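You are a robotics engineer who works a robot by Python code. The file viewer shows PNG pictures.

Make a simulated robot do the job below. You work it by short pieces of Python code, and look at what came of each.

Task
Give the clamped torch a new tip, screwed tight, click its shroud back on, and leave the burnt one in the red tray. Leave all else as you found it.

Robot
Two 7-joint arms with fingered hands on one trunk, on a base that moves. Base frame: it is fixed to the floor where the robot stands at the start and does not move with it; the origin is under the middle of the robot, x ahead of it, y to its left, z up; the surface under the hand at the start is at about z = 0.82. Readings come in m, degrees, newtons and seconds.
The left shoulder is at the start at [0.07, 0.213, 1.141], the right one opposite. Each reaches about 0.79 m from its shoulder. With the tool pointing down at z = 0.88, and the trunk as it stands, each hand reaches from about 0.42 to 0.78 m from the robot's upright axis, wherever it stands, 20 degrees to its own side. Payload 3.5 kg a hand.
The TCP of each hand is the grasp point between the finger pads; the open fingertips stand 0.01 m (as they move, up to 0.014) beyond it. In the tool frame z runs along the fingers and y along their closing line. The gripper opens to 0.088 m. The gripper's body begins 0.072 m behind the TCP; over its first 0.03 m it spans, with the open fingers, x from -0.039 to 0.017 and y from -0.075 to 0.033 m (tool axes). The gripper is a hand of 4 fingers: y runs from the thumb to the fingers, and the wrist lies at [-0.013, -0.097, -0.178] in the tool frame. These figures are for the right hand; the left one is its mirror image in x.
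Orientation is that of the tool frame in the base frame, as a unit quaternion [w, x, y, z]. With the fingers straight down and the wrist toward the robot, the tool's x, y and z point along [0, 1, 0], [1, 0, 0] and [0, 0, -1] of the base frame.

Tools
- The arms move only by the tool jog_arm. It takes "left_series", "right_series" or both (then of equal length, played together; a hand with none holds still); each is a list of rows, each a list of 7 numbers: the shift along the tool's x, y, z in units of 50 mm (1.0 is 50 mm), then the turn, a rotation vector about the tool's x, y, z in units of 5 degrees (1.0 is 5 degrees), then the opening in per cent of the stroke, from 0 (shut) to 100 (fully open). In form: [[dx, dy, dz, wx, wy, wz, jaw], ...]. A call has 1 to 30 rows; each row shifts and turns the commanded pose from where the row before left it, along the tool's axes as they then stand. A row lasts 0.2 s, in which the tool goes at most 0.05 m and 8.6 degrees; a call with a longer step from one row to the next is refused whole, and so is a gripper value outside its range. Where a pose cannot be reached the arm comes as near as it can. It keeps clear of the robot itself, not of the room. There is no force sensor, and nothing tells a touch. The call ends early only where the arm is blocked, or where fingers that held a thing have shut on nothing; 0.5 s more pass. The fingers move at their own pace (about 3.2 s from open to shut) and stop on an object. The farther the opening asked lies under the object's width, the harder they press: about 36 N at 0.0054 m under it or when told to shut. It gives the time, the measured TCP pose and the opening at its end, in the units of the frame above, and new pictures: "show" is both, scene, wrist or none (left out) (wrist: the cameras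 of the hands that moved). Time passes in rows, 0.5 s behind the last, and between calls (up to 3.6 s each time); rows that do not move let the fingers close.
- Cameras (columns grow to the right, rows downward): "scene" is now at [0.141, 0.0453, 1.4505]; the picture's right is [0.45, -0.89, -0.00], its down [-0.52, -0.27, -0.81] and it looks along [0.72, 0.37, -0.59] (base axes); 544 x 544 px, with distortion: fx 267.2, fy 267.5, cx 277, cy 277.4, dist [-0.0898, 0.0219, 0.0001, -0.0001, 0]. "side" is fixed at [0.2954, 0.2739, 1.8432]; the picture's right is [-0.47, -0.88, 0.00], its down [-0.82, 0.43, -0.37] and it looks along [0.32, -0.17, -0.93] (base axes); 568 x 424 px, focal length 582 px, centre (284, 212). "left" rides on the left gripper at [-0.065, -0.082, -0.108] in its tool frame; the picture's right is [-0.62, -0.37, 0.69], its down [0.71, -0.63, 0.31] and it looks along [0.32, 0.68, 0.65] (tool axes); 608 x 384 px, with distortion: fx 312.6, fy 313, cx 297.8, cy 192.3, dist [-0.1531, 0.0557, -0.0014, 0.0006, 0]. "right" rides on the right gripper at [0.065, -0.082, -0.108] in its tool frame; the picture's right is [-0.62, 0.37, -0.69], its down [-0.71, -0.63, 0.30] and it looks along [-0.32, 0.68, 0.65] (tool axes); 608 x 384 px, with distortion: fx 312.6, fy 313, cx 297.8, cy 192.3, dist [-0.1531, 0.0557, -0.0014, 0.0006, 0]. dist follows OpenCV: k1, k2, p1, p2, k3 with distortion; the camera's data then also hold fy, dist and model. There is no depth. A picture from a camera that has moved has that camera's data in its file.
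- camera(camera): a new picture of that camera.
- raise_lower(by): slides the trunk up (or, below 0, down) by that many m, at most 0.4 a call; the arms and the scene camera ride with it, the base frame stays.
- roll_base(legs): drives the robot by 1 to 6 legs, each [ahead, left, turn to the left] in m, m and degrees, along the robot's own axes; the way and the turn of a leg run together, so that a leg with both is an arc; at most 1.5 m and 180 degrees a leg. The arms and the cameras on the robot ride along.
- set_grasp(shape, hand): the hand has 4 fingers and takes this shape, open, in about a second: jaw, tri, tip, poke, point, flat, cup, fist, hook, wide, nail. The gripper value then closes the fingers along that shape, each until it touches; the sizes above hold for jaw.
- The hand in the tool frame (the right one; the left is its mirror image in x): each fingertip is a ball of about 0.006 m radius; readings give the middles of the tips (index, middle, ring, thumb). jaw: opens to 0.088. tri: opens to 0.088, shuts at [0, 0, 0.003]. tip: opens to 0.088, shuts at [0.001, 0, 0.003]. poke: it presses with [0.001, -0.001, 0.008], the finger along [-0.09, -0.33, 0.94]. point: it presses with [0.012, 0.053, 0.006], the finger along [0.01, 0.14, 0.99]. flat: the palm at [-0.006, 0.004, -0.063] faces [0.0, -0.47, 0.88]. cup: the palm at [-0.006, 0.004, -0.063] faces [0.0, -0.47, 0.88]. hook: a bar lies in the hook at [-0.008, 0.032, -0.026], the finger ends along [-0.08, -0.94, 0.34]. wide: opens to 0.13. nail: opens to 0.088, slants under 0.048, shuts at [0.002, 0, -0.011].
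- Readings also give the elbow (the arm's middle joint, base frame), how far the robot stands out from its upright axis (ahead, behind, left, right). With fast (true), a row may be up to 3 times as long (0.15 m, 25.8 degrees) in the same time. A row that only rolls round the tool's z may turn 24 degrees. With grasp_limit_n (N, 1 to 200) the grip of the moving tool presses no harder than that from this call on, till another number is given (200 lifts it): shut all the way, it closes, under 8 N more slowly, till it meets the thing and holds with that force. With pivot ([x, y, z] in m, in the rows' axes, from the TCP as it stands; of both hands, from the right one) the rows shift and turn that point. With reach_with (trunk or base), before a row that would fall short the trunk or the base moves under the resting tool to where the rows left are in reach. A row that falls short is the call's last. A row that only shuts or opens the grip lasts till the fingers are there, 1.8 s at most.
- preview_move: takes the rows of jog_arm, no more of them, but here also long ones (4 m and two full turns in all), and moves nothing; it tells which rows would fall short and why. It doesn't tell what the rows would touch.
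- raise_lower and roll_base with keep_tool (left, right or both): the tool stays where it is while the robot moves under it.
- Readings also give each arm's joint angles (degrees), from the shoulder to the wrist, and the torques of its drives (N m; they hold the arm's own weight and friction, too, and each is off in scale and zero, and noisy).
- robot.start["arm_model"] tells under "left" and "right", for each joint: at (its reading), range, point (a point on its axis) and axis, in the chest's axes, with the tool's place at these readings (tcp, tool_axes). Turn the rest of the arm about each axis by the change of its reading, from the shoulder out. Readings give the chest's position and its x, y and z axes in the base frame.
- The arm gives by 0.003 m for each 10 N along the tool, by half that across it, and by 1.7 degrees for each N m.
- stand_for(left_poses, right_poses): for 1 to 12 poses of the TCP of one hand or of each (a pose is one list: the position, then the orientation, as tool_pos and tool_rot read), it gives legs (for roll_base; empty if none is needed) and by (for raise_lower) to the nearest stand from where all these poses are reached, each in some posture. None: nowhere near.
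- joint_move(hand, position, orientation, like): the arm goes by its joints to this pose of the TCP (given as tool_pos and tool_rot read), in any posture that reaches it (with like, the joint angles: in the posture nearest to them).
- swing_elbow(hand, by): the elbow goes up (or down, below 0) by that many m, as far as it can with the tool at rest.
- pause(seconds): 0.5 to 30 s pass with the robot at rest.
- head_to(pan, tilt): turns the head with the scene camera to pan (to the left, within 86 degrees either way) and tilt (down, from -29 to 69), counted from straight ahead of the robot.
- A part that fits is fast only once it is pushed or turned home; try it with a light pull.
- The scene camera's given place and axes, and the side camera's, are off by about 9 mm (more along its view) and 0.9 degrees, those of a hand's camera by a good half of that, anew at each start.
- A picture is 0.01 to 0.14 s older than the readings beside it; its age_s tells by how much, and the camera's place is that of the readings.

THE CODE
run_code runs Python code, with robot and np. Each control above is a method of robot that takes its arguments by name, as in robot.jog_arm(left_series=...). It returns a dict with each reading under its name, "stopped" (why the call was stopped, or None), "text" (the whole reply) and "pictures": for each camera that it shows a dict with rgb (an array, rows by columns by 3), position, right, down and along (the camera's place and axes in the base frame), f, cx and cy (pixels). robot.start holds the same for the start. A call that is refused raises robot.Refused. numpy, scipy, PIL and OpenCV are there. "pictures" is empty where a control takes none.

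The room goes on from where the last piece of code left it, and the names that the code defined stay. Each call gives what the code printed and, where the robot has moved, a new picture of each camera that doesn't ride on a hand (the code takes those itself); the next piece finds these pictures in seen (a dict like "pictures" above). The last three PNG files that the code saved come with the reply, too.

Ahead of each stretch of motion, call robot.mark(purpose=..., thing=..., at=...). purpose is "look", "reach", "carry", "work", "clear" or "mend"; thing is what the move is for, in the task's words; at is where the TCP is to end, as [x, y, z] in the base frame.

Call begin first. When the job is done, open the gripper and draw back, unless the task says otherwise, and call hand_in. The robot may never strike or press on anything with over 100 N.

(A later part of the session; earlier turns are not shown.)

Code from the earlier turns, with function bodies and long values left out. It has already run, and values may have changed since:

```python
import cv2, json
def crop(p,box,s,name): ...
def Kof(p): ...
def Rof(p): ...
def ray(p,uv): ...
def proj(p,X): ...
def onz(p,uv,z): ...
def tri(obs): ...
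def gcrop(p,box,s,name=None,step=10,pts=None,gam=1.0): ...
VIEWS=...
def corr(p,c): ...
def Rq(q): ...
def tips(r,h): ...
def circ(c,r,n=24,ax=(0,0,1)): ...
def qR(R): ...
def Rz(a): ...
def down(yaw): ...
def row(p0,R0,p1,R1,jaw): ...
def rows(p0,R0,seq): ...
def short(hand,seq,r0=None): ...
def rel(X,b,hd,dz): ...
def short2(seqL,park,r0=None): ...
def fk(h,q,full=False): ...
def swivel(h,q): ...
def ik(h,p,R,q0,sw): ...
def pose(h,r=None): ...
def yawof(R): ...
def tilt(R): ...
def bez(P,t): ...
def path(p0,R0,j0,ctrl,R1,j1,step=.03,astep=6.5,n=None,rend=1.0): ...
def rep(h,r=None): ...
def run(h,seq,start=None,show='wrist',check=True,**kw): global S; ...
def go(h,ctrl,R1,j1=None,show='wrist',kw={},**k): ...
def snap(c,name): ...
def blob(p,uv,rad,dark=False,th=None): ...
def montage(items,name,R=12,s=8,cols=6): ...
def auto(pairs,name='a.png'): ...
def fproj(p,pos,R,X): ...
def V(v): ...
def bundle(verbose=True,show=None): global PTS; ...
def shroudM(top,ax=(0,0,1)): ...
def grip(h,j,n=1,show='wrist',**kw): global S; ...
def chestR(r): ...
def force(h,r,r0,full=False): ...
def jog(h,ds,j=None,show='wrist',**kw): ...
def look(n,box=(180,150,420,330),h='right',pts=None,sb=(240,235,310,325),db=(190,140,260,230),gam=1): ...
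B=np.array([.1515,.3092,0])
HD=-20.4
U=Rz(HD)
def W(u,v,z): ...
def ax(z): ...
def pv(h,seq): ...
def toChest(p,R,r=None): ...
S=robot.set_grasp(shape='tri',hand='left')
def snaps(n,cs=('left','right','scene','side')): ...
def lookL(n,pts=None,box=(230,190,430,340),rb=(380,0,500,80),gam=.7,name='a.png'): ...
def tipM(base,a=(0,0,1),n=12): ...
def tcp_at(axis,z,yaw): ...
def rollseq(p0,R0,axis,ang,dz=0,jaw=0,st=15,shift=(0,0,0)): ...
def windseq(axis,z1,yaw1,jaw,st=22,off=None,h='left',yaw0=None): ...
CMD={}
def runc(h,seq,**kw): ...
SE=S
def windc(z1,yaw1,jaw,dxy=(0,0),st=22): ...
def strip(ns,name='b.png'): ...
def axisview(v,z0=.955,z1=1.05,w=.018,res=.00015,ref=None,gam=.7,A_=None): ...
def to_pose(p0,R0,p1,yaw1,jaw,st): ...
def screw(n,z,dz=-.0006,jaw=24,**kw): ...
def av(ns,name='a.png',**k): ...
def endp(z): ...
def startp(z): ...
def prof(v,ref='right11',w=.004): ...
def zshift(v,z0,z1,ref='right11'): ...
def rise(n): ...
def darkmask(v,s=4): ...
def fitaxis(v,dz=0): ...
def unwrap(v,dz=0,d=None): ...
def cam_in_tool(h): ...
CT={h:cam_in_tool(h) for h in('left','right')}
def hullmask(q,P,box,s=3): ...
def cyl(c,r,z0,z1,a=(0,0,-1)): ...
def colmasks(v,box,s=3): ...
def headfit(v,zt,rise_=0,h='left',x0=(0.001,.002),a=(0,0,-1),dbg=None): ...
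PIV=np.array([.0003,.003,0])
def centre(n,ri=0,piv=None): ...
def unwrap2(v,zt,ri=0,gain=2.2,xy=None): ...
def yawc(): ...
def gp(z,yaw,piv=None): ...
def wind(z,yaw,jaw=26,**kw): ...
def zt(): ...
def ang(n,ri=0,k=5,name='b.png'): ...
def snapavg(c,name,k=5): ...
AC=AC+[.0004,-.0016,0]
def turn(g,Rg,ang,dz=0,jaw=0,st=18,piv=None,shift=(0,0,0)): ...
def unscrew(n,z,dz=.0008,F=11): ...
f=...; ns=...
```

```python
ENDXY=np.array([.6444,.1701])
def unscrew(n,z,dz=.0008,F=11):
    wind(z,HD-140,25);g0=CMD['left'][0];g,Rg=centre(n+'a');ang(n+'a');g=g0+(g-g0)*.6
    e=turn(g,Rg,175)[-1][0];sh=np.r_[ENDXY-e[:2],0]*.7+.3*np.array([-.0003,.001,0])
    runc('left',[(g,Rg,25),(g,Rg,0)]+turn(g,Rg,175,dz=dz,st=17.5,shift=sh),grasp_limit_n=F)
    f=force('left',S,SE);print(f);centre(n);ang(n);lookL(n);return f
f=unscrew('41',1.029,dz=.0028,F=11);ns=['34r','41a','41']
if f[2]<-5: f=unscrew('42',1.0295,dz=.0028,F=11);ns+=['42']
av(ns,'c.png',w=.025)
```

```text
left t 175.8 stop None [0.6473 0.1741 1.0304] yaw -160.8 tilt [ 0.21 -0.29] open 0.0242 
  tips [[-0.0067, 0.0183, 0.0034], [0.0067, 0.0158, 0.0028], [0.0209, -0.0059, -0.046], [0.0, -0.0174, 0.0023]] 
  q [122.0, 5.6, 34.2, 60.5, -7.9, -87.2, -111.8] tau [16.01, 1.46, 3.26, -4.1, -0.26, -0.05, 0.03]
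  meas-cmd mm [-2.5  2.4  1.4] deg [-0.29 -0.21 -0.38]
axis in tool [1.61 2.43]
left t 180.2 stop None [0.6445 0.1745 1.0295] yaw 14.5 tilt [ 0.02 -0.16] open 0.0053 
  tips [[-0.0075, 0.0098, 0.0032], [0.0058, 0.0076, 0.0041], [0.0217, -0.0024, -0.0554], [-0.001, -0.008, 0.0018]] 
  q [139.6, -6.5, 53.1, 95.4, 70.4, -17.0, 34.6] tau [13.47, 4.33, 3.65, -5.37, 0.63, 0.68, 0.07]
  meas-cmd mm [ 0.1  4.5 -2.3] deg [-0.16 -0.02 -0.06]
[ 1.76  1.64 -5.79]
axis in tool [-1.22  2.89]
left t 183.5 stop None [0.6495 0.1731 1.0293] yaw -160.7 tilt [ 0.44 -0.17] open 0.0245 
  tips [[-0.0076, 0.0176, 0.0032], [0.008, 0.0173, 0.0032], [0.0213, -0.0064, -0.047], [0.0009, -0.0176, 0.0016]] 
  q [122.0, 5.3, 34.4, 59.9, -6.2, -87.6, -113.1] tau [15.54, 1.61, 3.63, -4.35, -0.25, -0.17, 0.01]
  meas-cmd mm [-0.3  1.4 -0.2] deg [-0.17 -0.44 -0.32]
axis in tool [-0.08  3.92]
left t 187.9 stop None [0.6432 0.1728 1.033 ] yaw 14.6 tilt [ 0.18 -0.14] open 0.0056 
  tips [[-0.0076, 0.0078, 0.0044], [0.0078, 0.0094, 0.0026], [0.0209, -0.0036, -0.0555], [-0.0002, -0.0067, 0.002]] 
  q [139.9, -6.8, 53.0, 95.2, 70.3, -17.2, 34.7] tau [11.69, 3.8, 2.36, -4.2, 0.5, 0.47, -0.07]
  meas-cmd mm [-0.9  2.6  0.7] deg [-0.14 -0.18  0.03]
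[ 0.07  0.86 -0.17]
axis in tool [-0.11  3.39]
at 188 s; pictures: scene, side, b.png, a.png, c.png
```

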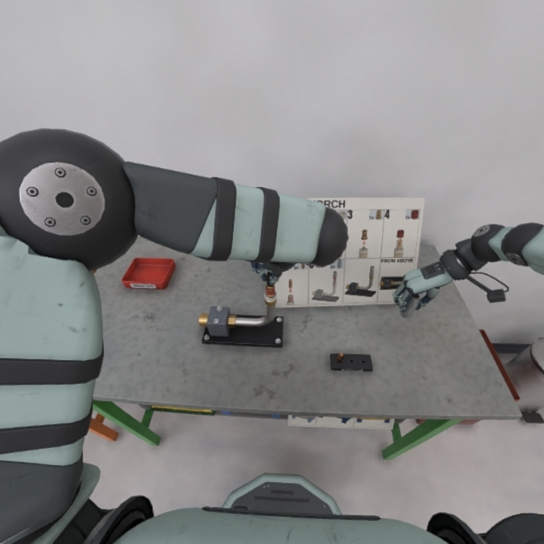

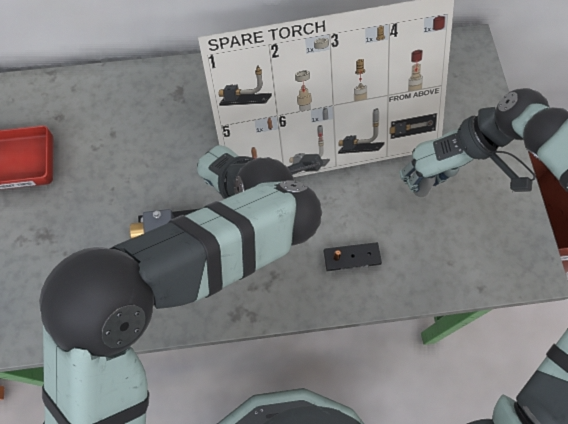

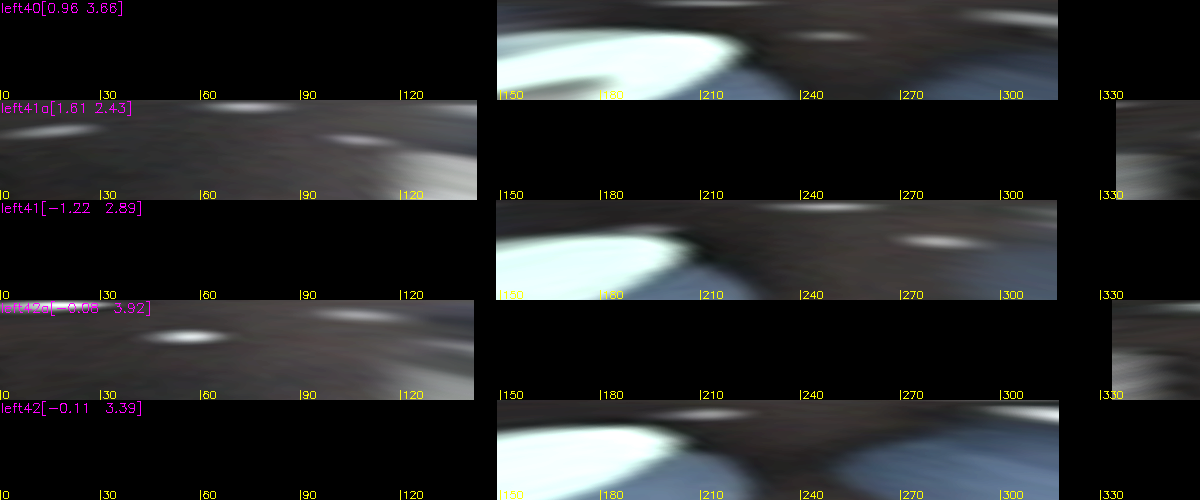

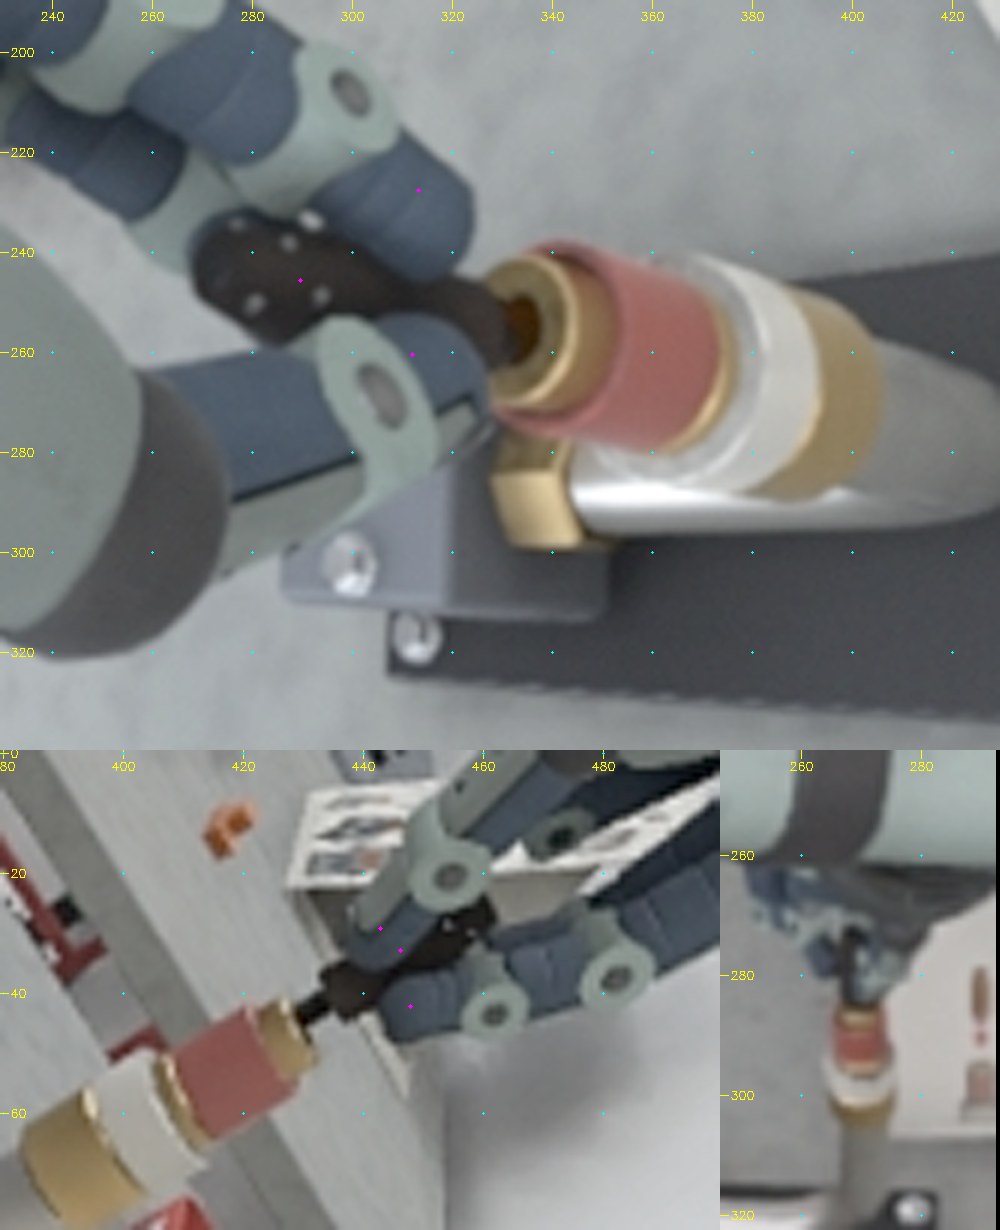

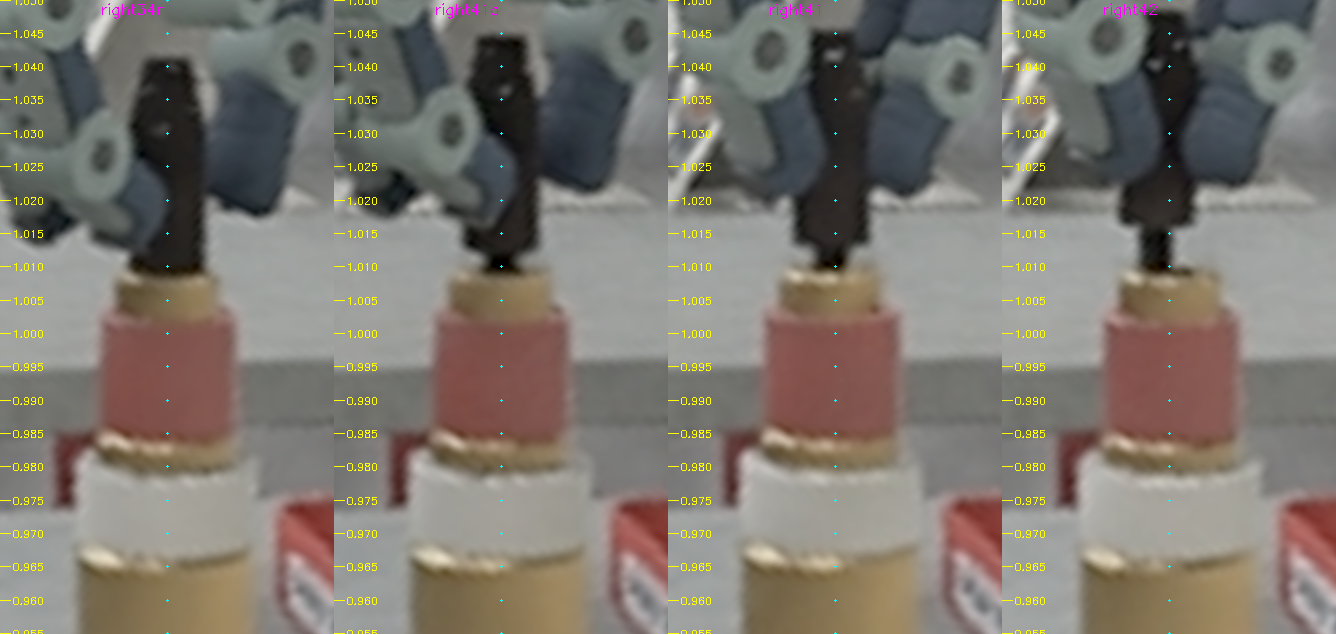

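```python
cs=[[('right2',(258.5,35)),('left1',(326,236)),('scene1',(122.5,280))],[('right2',(298,62)),('left1',(304.5,198)),('scene1',(135.5,257.5))],[('right2',(300,110)),('left1',(350,147.5)),('scene1',(174,258.5)),('side0',(45,126.5))],[('right2',(257,91)),('left1',(380,183)),('scene1',(164.5,282.5)),('side0',(45,176))]]
TC=[]
for o in cs:
    X,r_=tri([(V(v),np.array(uv,float)) for v,uv in o]);print(X.round(3),r_);TC.append(X)
TCm=np.mean(TC,0);print(TCm)
g,Rg=CMD['left']
TD=np.r_[(TCm+U@[-.012,-.012,0])[:2],.853];RT=down(HD+30)
s0=[(g+[0,0,d],Rg,0) for d in (.004,.012)]
s1=path(s0[-1][0],Rg,0,[g+[0,0,.07],TD+[-.05,-.05,.2],TD+[0,0,.12],TD+[0,0,.03]],RT,0,step=.038)
pv('left',s0+s1+[(TD,RT,0)]);print(len(s1))
```

```text
[0.945 0.57  0.849] [array([-0.7,  0.2]), array([-0.6, -1.4]), array([-0.5,  0.3])]
[1.047 0.534 0.846] [array([-1.1, -0.2]), array([-1.2, -0.9]), array([0.2, 0.2])]
[0.992 0.408 0.852] [array([-0.3,  0.4]), array([-1.5, -0.9]), array([-0.7,  0.4]), array([1.3, 0.3])]
[0.903 0.445 0.839] [array([-1.7, -0.2]), array([-1.6, -1.3]), array([-0.8,  0.4]), array([ 1.4, -0.8])]
[0.97168761 0.48919986 0.84671764]
every row is in reach
18
at 188 s; pictures: scene, side
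```

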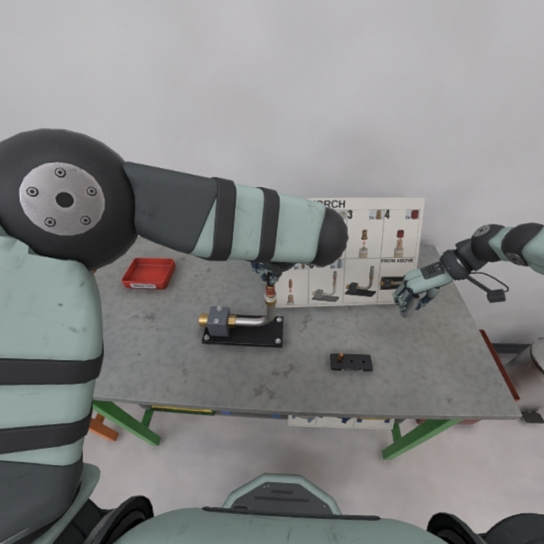

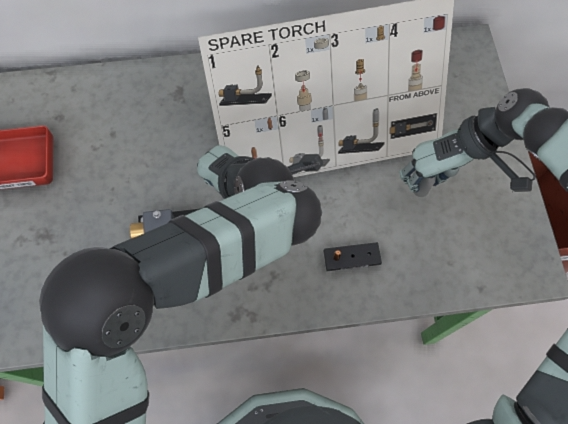

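```python
robot.mark(purpose='carry',thing='burnt tip',at=list(TD))
runc('left',s0);snaps('43');C43=CMD['left'];lookL('43',name='b.png');av(['42','43'],'c.png',w=.025,z0=.975,z1=1.07)
runc('left',s1);snaps('44')
gcrop(V('left44'),(0,0,608,384),2,'a.png',step=50,pts=proj(V('left44'),np.vstack(TC+[np.r_[TD[:2],.824]])))
```

```text
left t 189.3 stop None [0.6433 0.1734 1.0439] yaw 14.4 tilt [0.32 0.04] open 0.0056 
  tips [[-0.0076, 0.0078, 0.0044], [0.0081, 0.0096, 0.0022], [0.0209, -0.0036, -0.0555], [-0.0001, -0.0073, 0.0019]] 
  q [141.2, -6.5, 53.2, 94.6, 70.6, -18.6, 33.3] tau [11.72, 4.92, 2.38, -4.09, 0.53, 0.45, -0.08]
  meas-cmd mm [-0.8  3.2 -0.4] deg [ 0.04 -0.32 -0.22]
left t 194.1 stop None [0.9561 0.4836 0.8842] yaw 9.5 tilt [ 0.09 -0.07] open 0.0056 
  tips [[-0.007, 0.0057, 0.0027], [0.0081, 0.0096, 0.0022], [0.0209, -0.0036, -0.0555], [0.0012, -0.0071, 0.0021]] 
  q [101.7, 23.9, 19.5, 37.9, 26.6, -20.5, -17.2] tau [17.19, -0.84, 1.8, -4.99, -0.1, 0.55, -0.07]
  meas-cmd mm [-0.2  1.5  1.2] deg [-0.07 -0.09 -0.11]
at 194 s; pictures: scene, side, b.png, c.png, a.png
```

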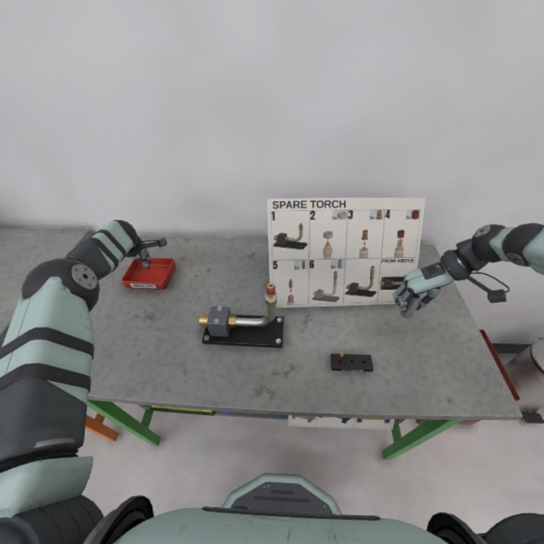

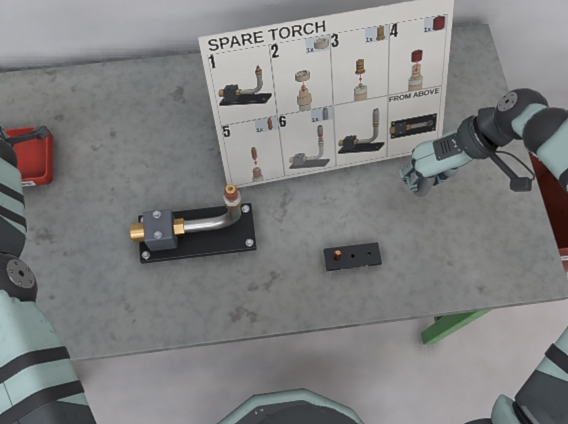

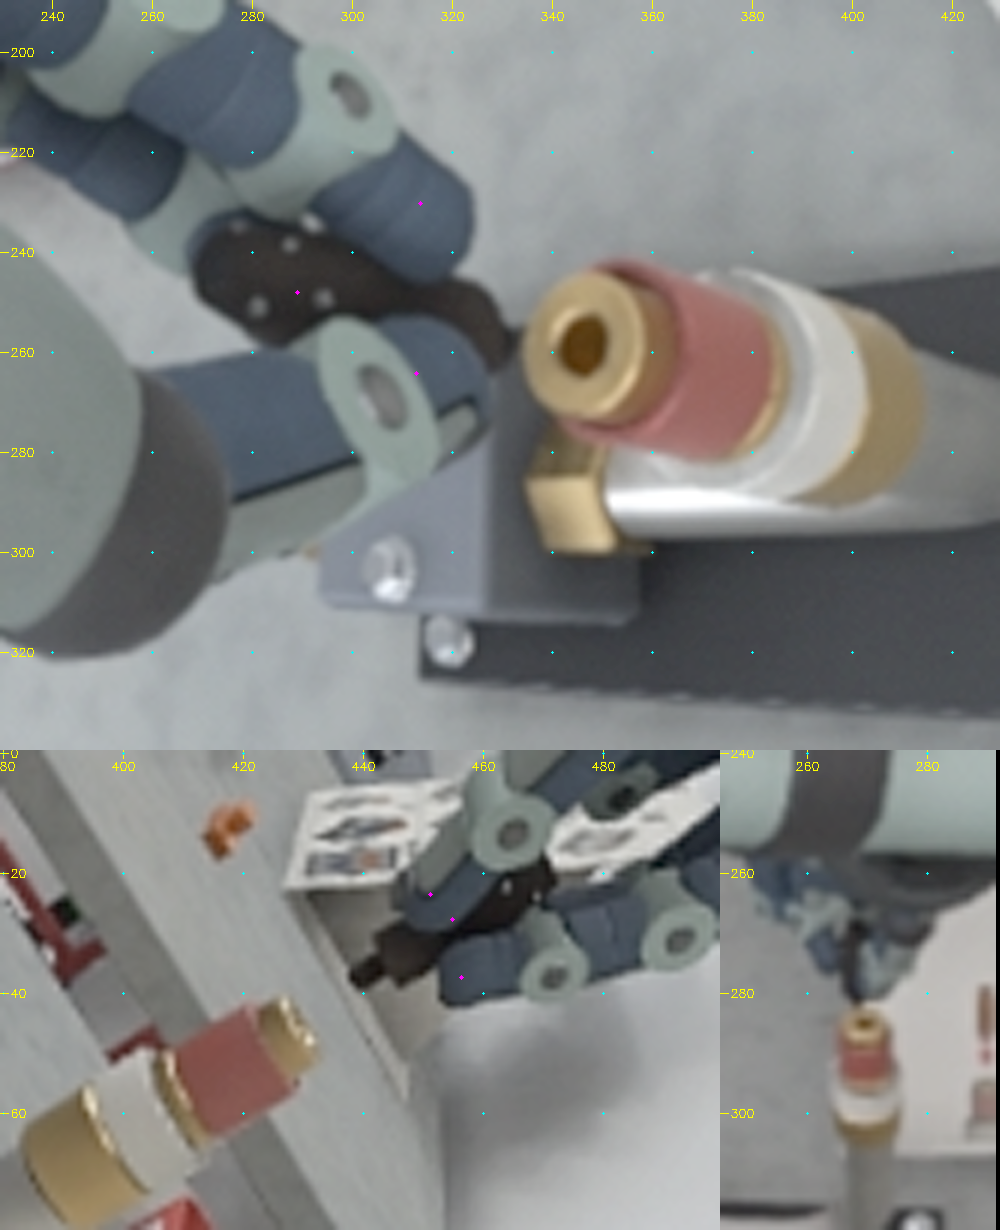

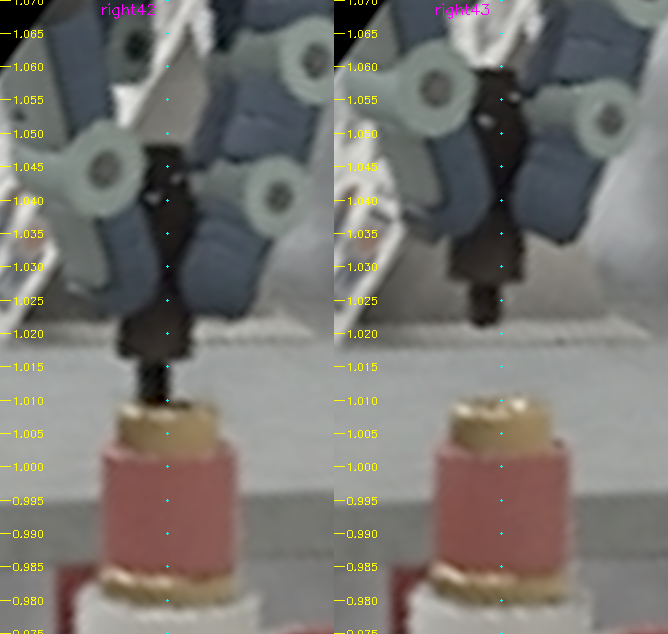

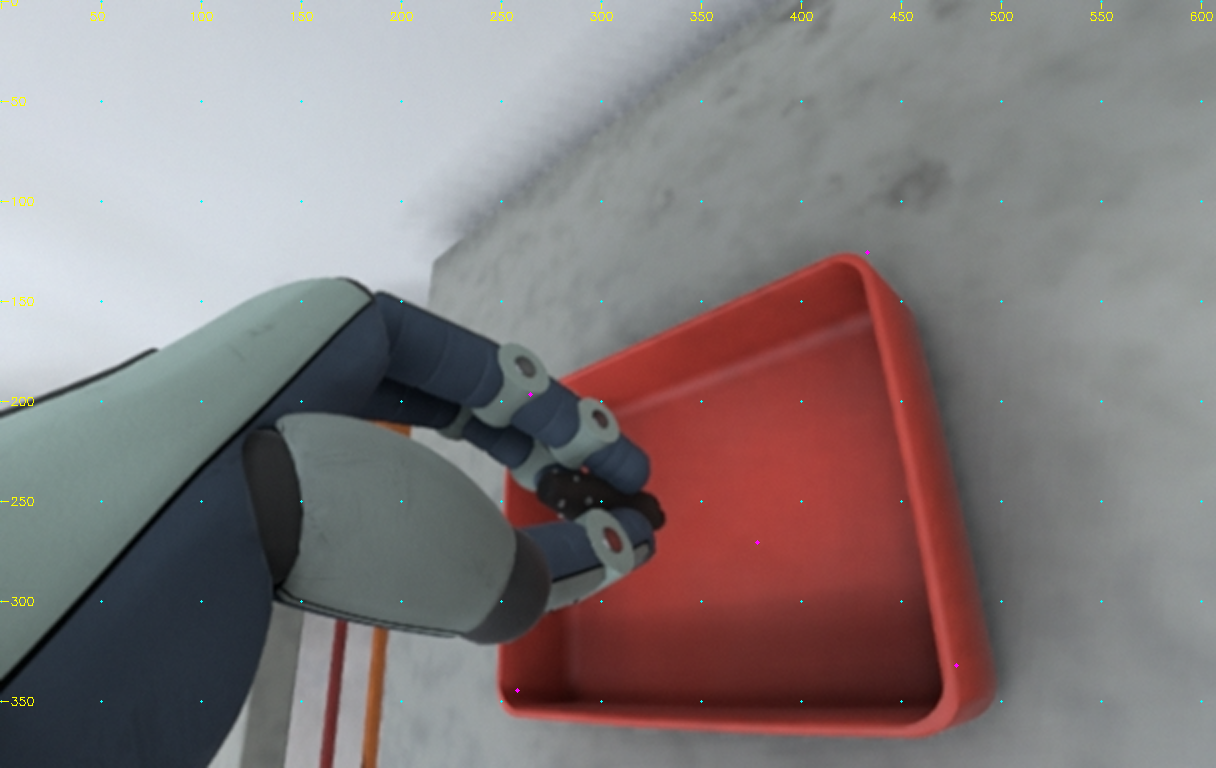

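```python
TD[2]=.850
runc('left',[(TD+[0,0,d],RT,0) for d in (.02,.009,.003,0)])
robot.mark(purpose='clear',thing='burnt tip',at=list(TD+[0,0,.05]))
runc('left',[(TD,RT,32)]+[(TD+[0,0,d],RT,32) for d in (.008,.025,.05)]);snaps('45')
gcrop(V('left45'),(0,0,608,384),2,'a.png',step=50)
N=np.r_[PTS['ntop'][:2],.8328];YN=HD-30;RN=down(YN)
NP=N-RN@PIV+[0,0,.052]
s1=path(*CMD['left'],32,[TD+[-.05,0,.22],W(.45,.2,1.15),W(.42,-.10,1.16),NP+[0,0,.12],NP],RN,30,step=.042)
for p_,_,_ in s1[::2]: print((U.T@(p_-B)).round(3))
pv('left',s1+[(NP-[0,0,.036],RN,30)]);print(len(s1))
```

```text
left t 195.3 stop None [0.9568 0.4839 0.85  ] yaw 9.5 tilt [ 0.09 -0.07] open 0.0056 
  tips [[-0.007, 0.0057, 0.0027], [0.0081, 0.0096, 0.0022], [0.0209, -0.0036, -0.0555], [0.0012, -0.0071, 0.0021]] 
  q [95.4, 22.9, 19.6, 32.5, 23.9, -20.7, -15.7] tau [17.97, 0.05, 1.43, -4.96, -0.05, 0.56, -0.08]
  meas-cmd mm [0.5 1.8 0. ] deg [-0.07 -0.09 -0.11]
left t 197.7 stop None [0.9573 0.4843 0.9011] yaw 9.5 tilt [0. 0.] open 0.0285 
  tips [[-0.0082, 0.0201, 0.0038], [0.0077, 0.0197, 0.0031], [0.0207, -0.0057, -0.0473], [0.0002, -0.0198, 0.0018]] 
  q [103.6, 23.8, 18.5, 38.2, 27.0, -22.0, -17.2] tau [16.7, -1.81, 1.51, -5.38, -0.18, 0.42, -0.02]
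  meas-cmd mm [1.  2.2 1.1] deg [ 0.    0.   -0.11]
[0.689 0.44  0.917]
[0.67  0.426 0.957]
[0.642 0.397 0.998]
[0.608 0.353 1.036]
[0.571 0.296 1.066]
[0.535 0.23  1.088]
[0.502 0.157 1.101]
[0.473 0.082 1.101]
[0.45  0.008 1.087]
[ 0.436 -0.056  1.054]
[ 0.429 -0.1    1.003]
[ 0.428 -0.119  0.949]
[ 0.428 -0.124  0.903]
every row is in reach
26
at 198 s; pictures: scene, side, a.png
```

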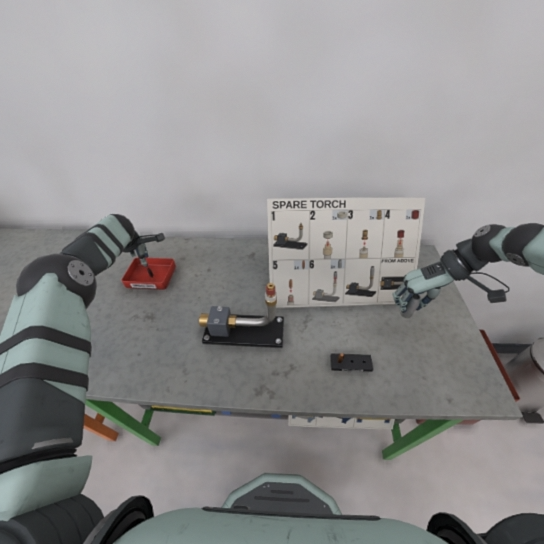

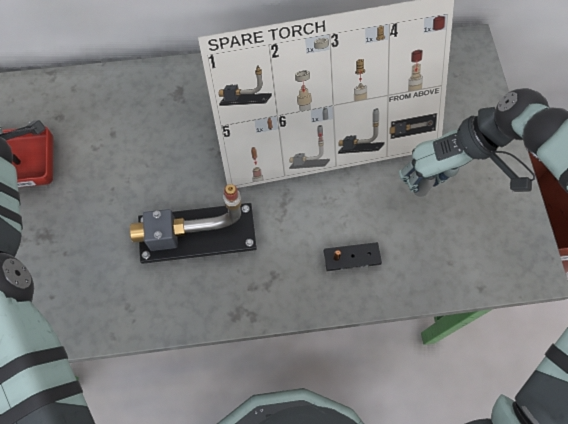

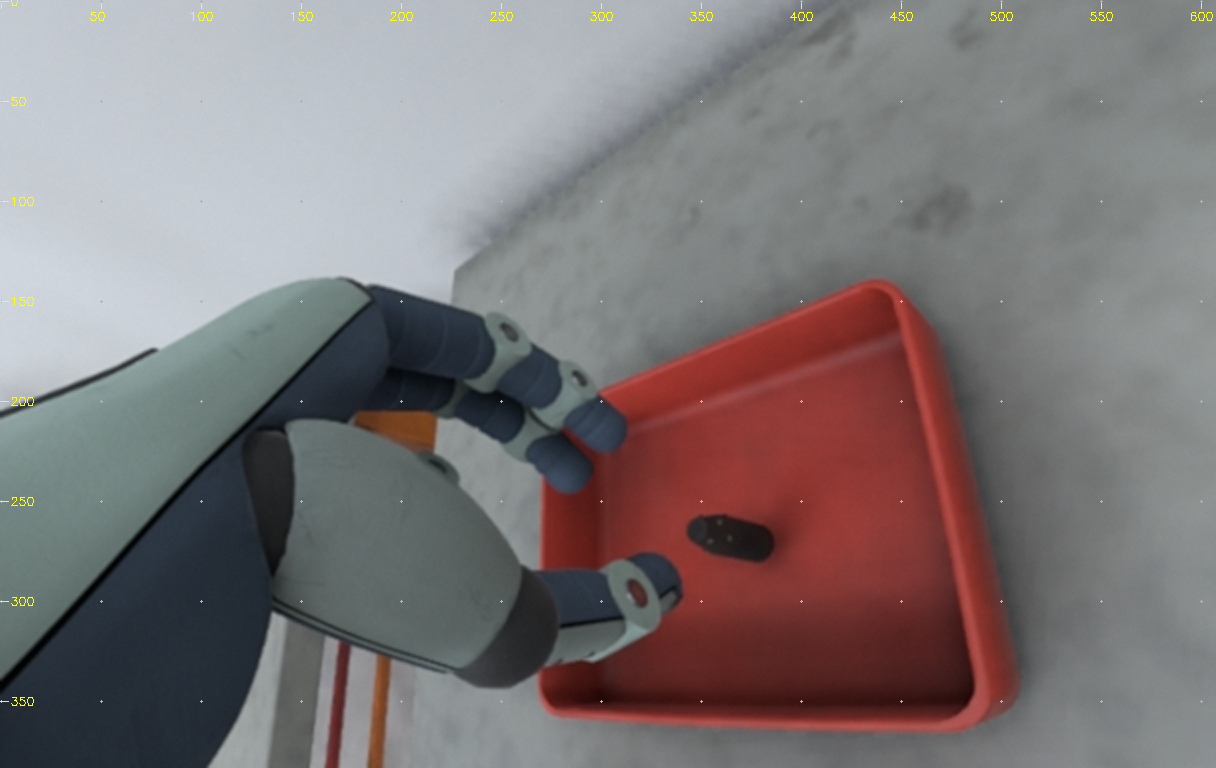

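```python
robot.mark(purpose='reach',thing='new tip',at=list(NP-[0,0,.036]))
runc('left',s1);snaps('46');SN=S
lookL('46',tipM(N),rb=(190,60,310,140))
gcrop(V('left46'),(0,0,608,384),2,'b.png',step=50,pts=proj(V('left46'),np.array([PTS[k] for k in ('h2','h3','bFR','bFL')])))
```

```text
left t 203.3 stop None [0.507  0.0456 0.884 ] yaw -50.7 tilt [0. 0.] open 0.0246 
  tips [[-0.008, 0.0193, 0.003], [0.007, 0.0186, 0.0028], [0.0207, -0.0057, -0.0473], [0.0007, -0.0206, 0.0028]] 
  q [123.2, -14.4, 54.0, 105.3, 38.4, 16.5, -1.9] tau [11.7, 4.84, 4.17, -2.82, 0.12, 0.41, 0.02]
  meas-cmd mm [-2.9  1.9 -0.8] deg [ 0.    0.   -0.34]
at 203 s; pictures: scene, side, a.png, b.png
```

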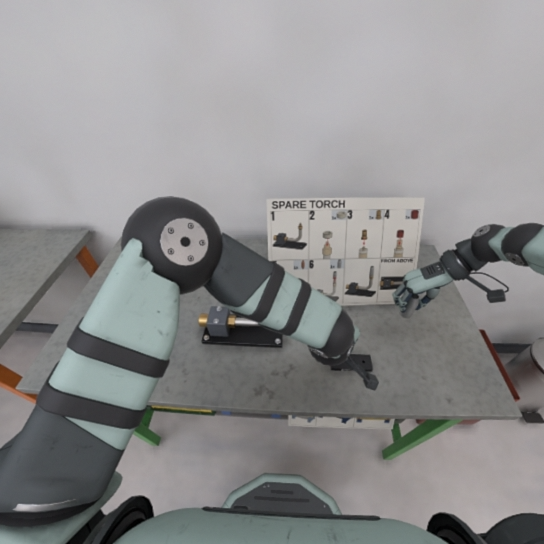

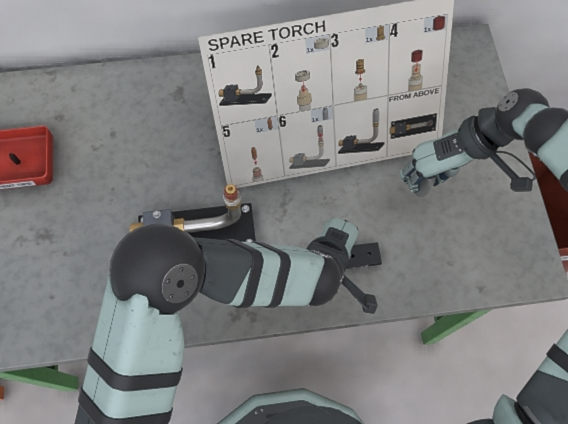

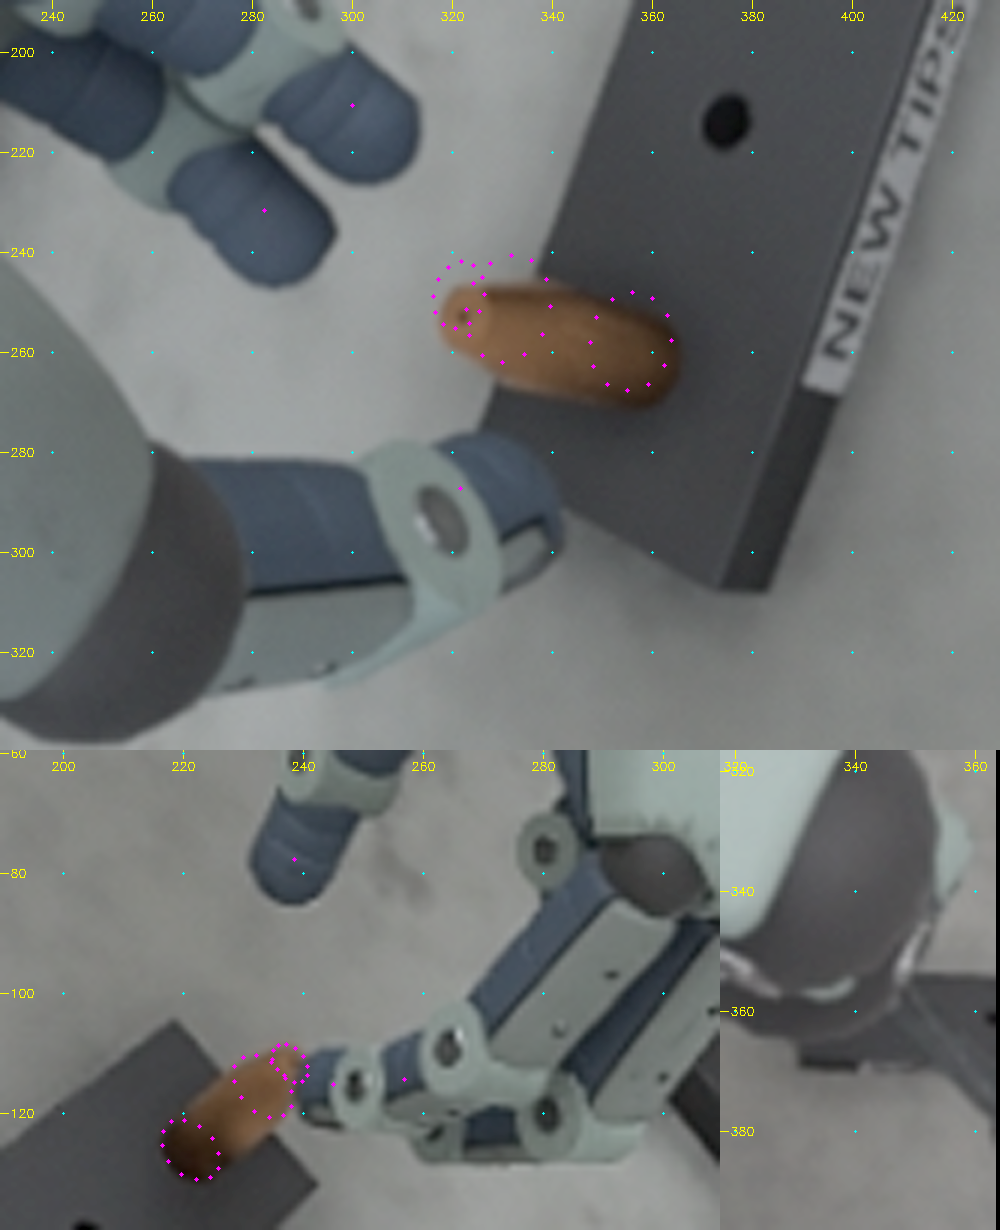

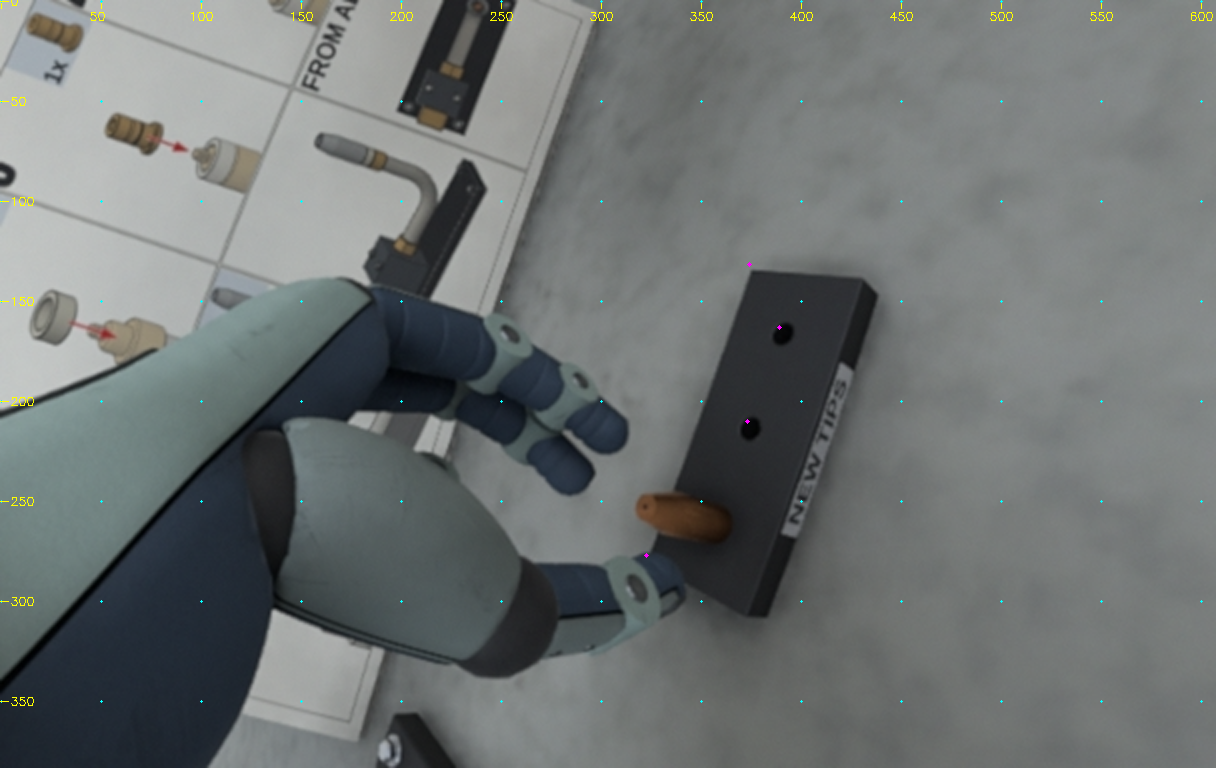

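```python
def intool(uv,z,h='left'): return onz(CT[h],np.array(uv,float),z)
x=intool((322.2,252.8),zt()-.8645);print(x)
g,Rg=CMD['left'];g2=g+Rg@(np.r_[x[:2],0]-PIV);g2[2]=.8492
runc('left',[(np.r_[g2[:2]*.6+g[:2]*.4,.875],Rg,27),(np.r_[g2[:2],.863],Rg,25),(np.r_[g2[:2],.854],Rg,25),(g2,Rg,25)]);SN=S
snaps('47');lookL('47',rb=(190,60,310,140))
c=np.r_[PIV[:2],zt()-.8328]
gcrop(V('left47'),(255,215,355,285),12,'b.png',pts=proj(CT['left'],np.vstack([tipM(c,(0,0,-1),24),c+[0,0,-.0317]])),gam=.7)
```

```text
[0.00211494 0.00590543 0.0196    ]
left t 205.3 stop None [0.5112 0.0456 0.8491] yaw -50.6 tilt [0. 0.] open 0.0211 
  tips [[-0.0075, 0.0169, 0.0023], [0.0066, 0.0172, 0.0029], [0.0207, -0.0057, -0.0473], [0.0001, -0.0183, 0.003]] 
  q [114.4, -13.2, 53.7, 102.2, 40.3, 21.7, -6.9] tau [12.29, 2.92, 4.41, -2.39, 0.04, 0.4, -0.05]
  meas-cmd mm [-2.   3.  -0.1] deg [ 0.    0.   -0.23]
at 205 s; pictures: scene, side, a.png, b.png
```

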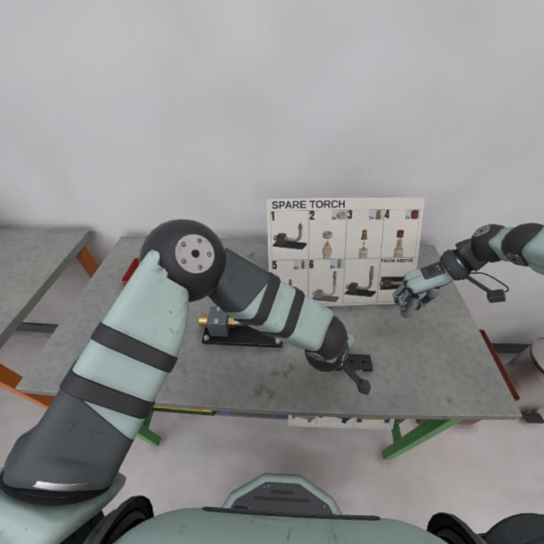

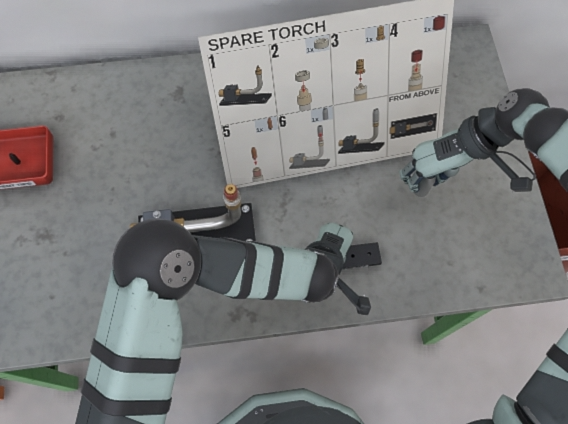

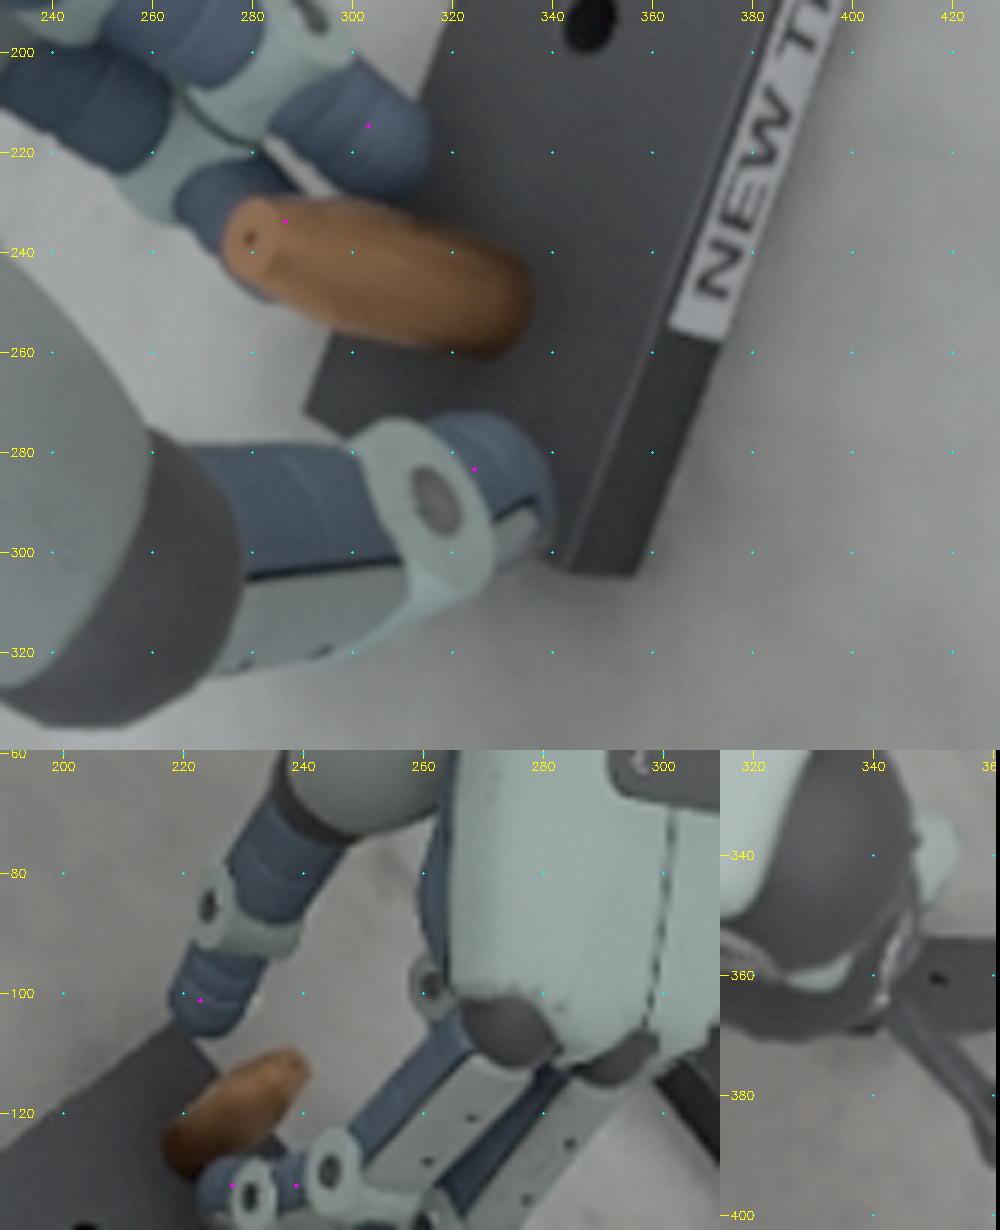

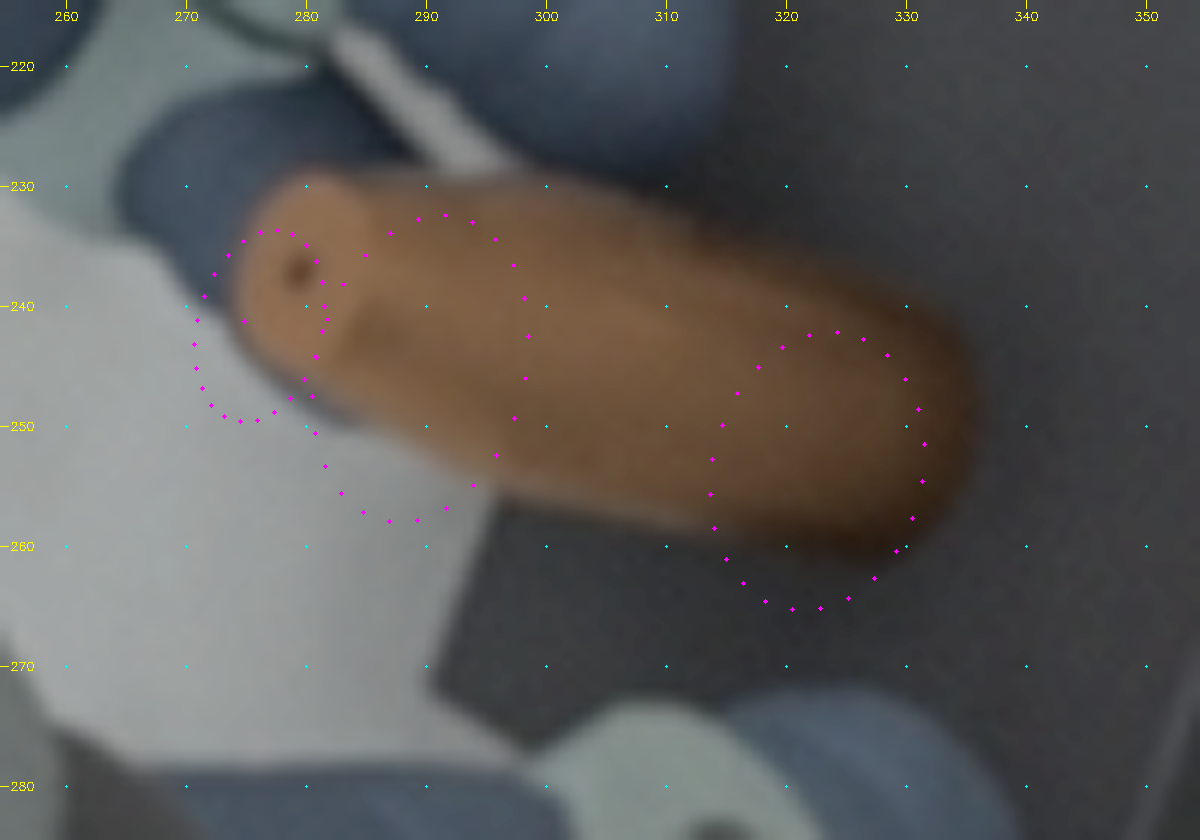

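```python
x=intool((279.4,237.1),zt()-.8645);print(x)
g,Rg=CMD['left'];g2=g+Rg@(np.r_[x[:2],0]-[.0004,.0028,0])*.9
runc('left',[(g2,Rg,22)]);SN=S
snaps('48')
def orifice(v,uv):
    im=VIEWS[v][1]['rgb'].astype(np.float32);r=im[...,0];d=cv2.GaussianBlur(r,(0,0),2.2)-cv2.GaussianBlur(r,(0,0),.9)
    cop=cv2.erode(((im[...,0]-im[...,2])>18).astype(np.uint8),np.ones((7,7),np.uint8));d=d*cop
    u,v_=int(uv[0]),int(uv[1]);w=d[v_-9:v_+10,u-9:u+10];j,i=np.unravel_index(w.argmax(),w.shape);j+=v_-9;i+=u-9
    f=lambda a,b,c:.5*(a-c)/(a-2*b+c)
    return np.array([i+f(*d[j,i-1:i+2]),j+f(*d[j-1:j+2,i])])
o=orifice('left48',(275,241));x=intool(o,zt()-.8645);print(o,x)
gcrop(V('left48'),(255,215,355,285),12,'b.png',pts=o,gam=.7)
```

```text
[-0.00283329  0.00263792 -0.01565   ]
left t 205.9 stop None [0.5095 0.0441 0.8505] yaw -50.6 tilt [0. 0.] open 0.0182 
  tips [[-0.0079, 0.0147, 0.003], [0.0074, 0.0163, 0.0029], [0.0215, -0.0055, -0.0461], [-0.0005, -0.0172, 0.0029]] 
  q [114.5, -13.7, 54.0, 102.0, 40.7, 21.6, -6.6] tau [11.54, 3.05, 4.42, -2.26, 0.05, 0.49, -0.01]
  meas-cmd mm [-1.3  3.2  1.3] deg [ 0.    0.   -0.23]
[276.27665621 242.79689343] [ 0.00042716  0.002419   -0.01495   ]
at 206 s; pictures: scene, side, b.png
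```

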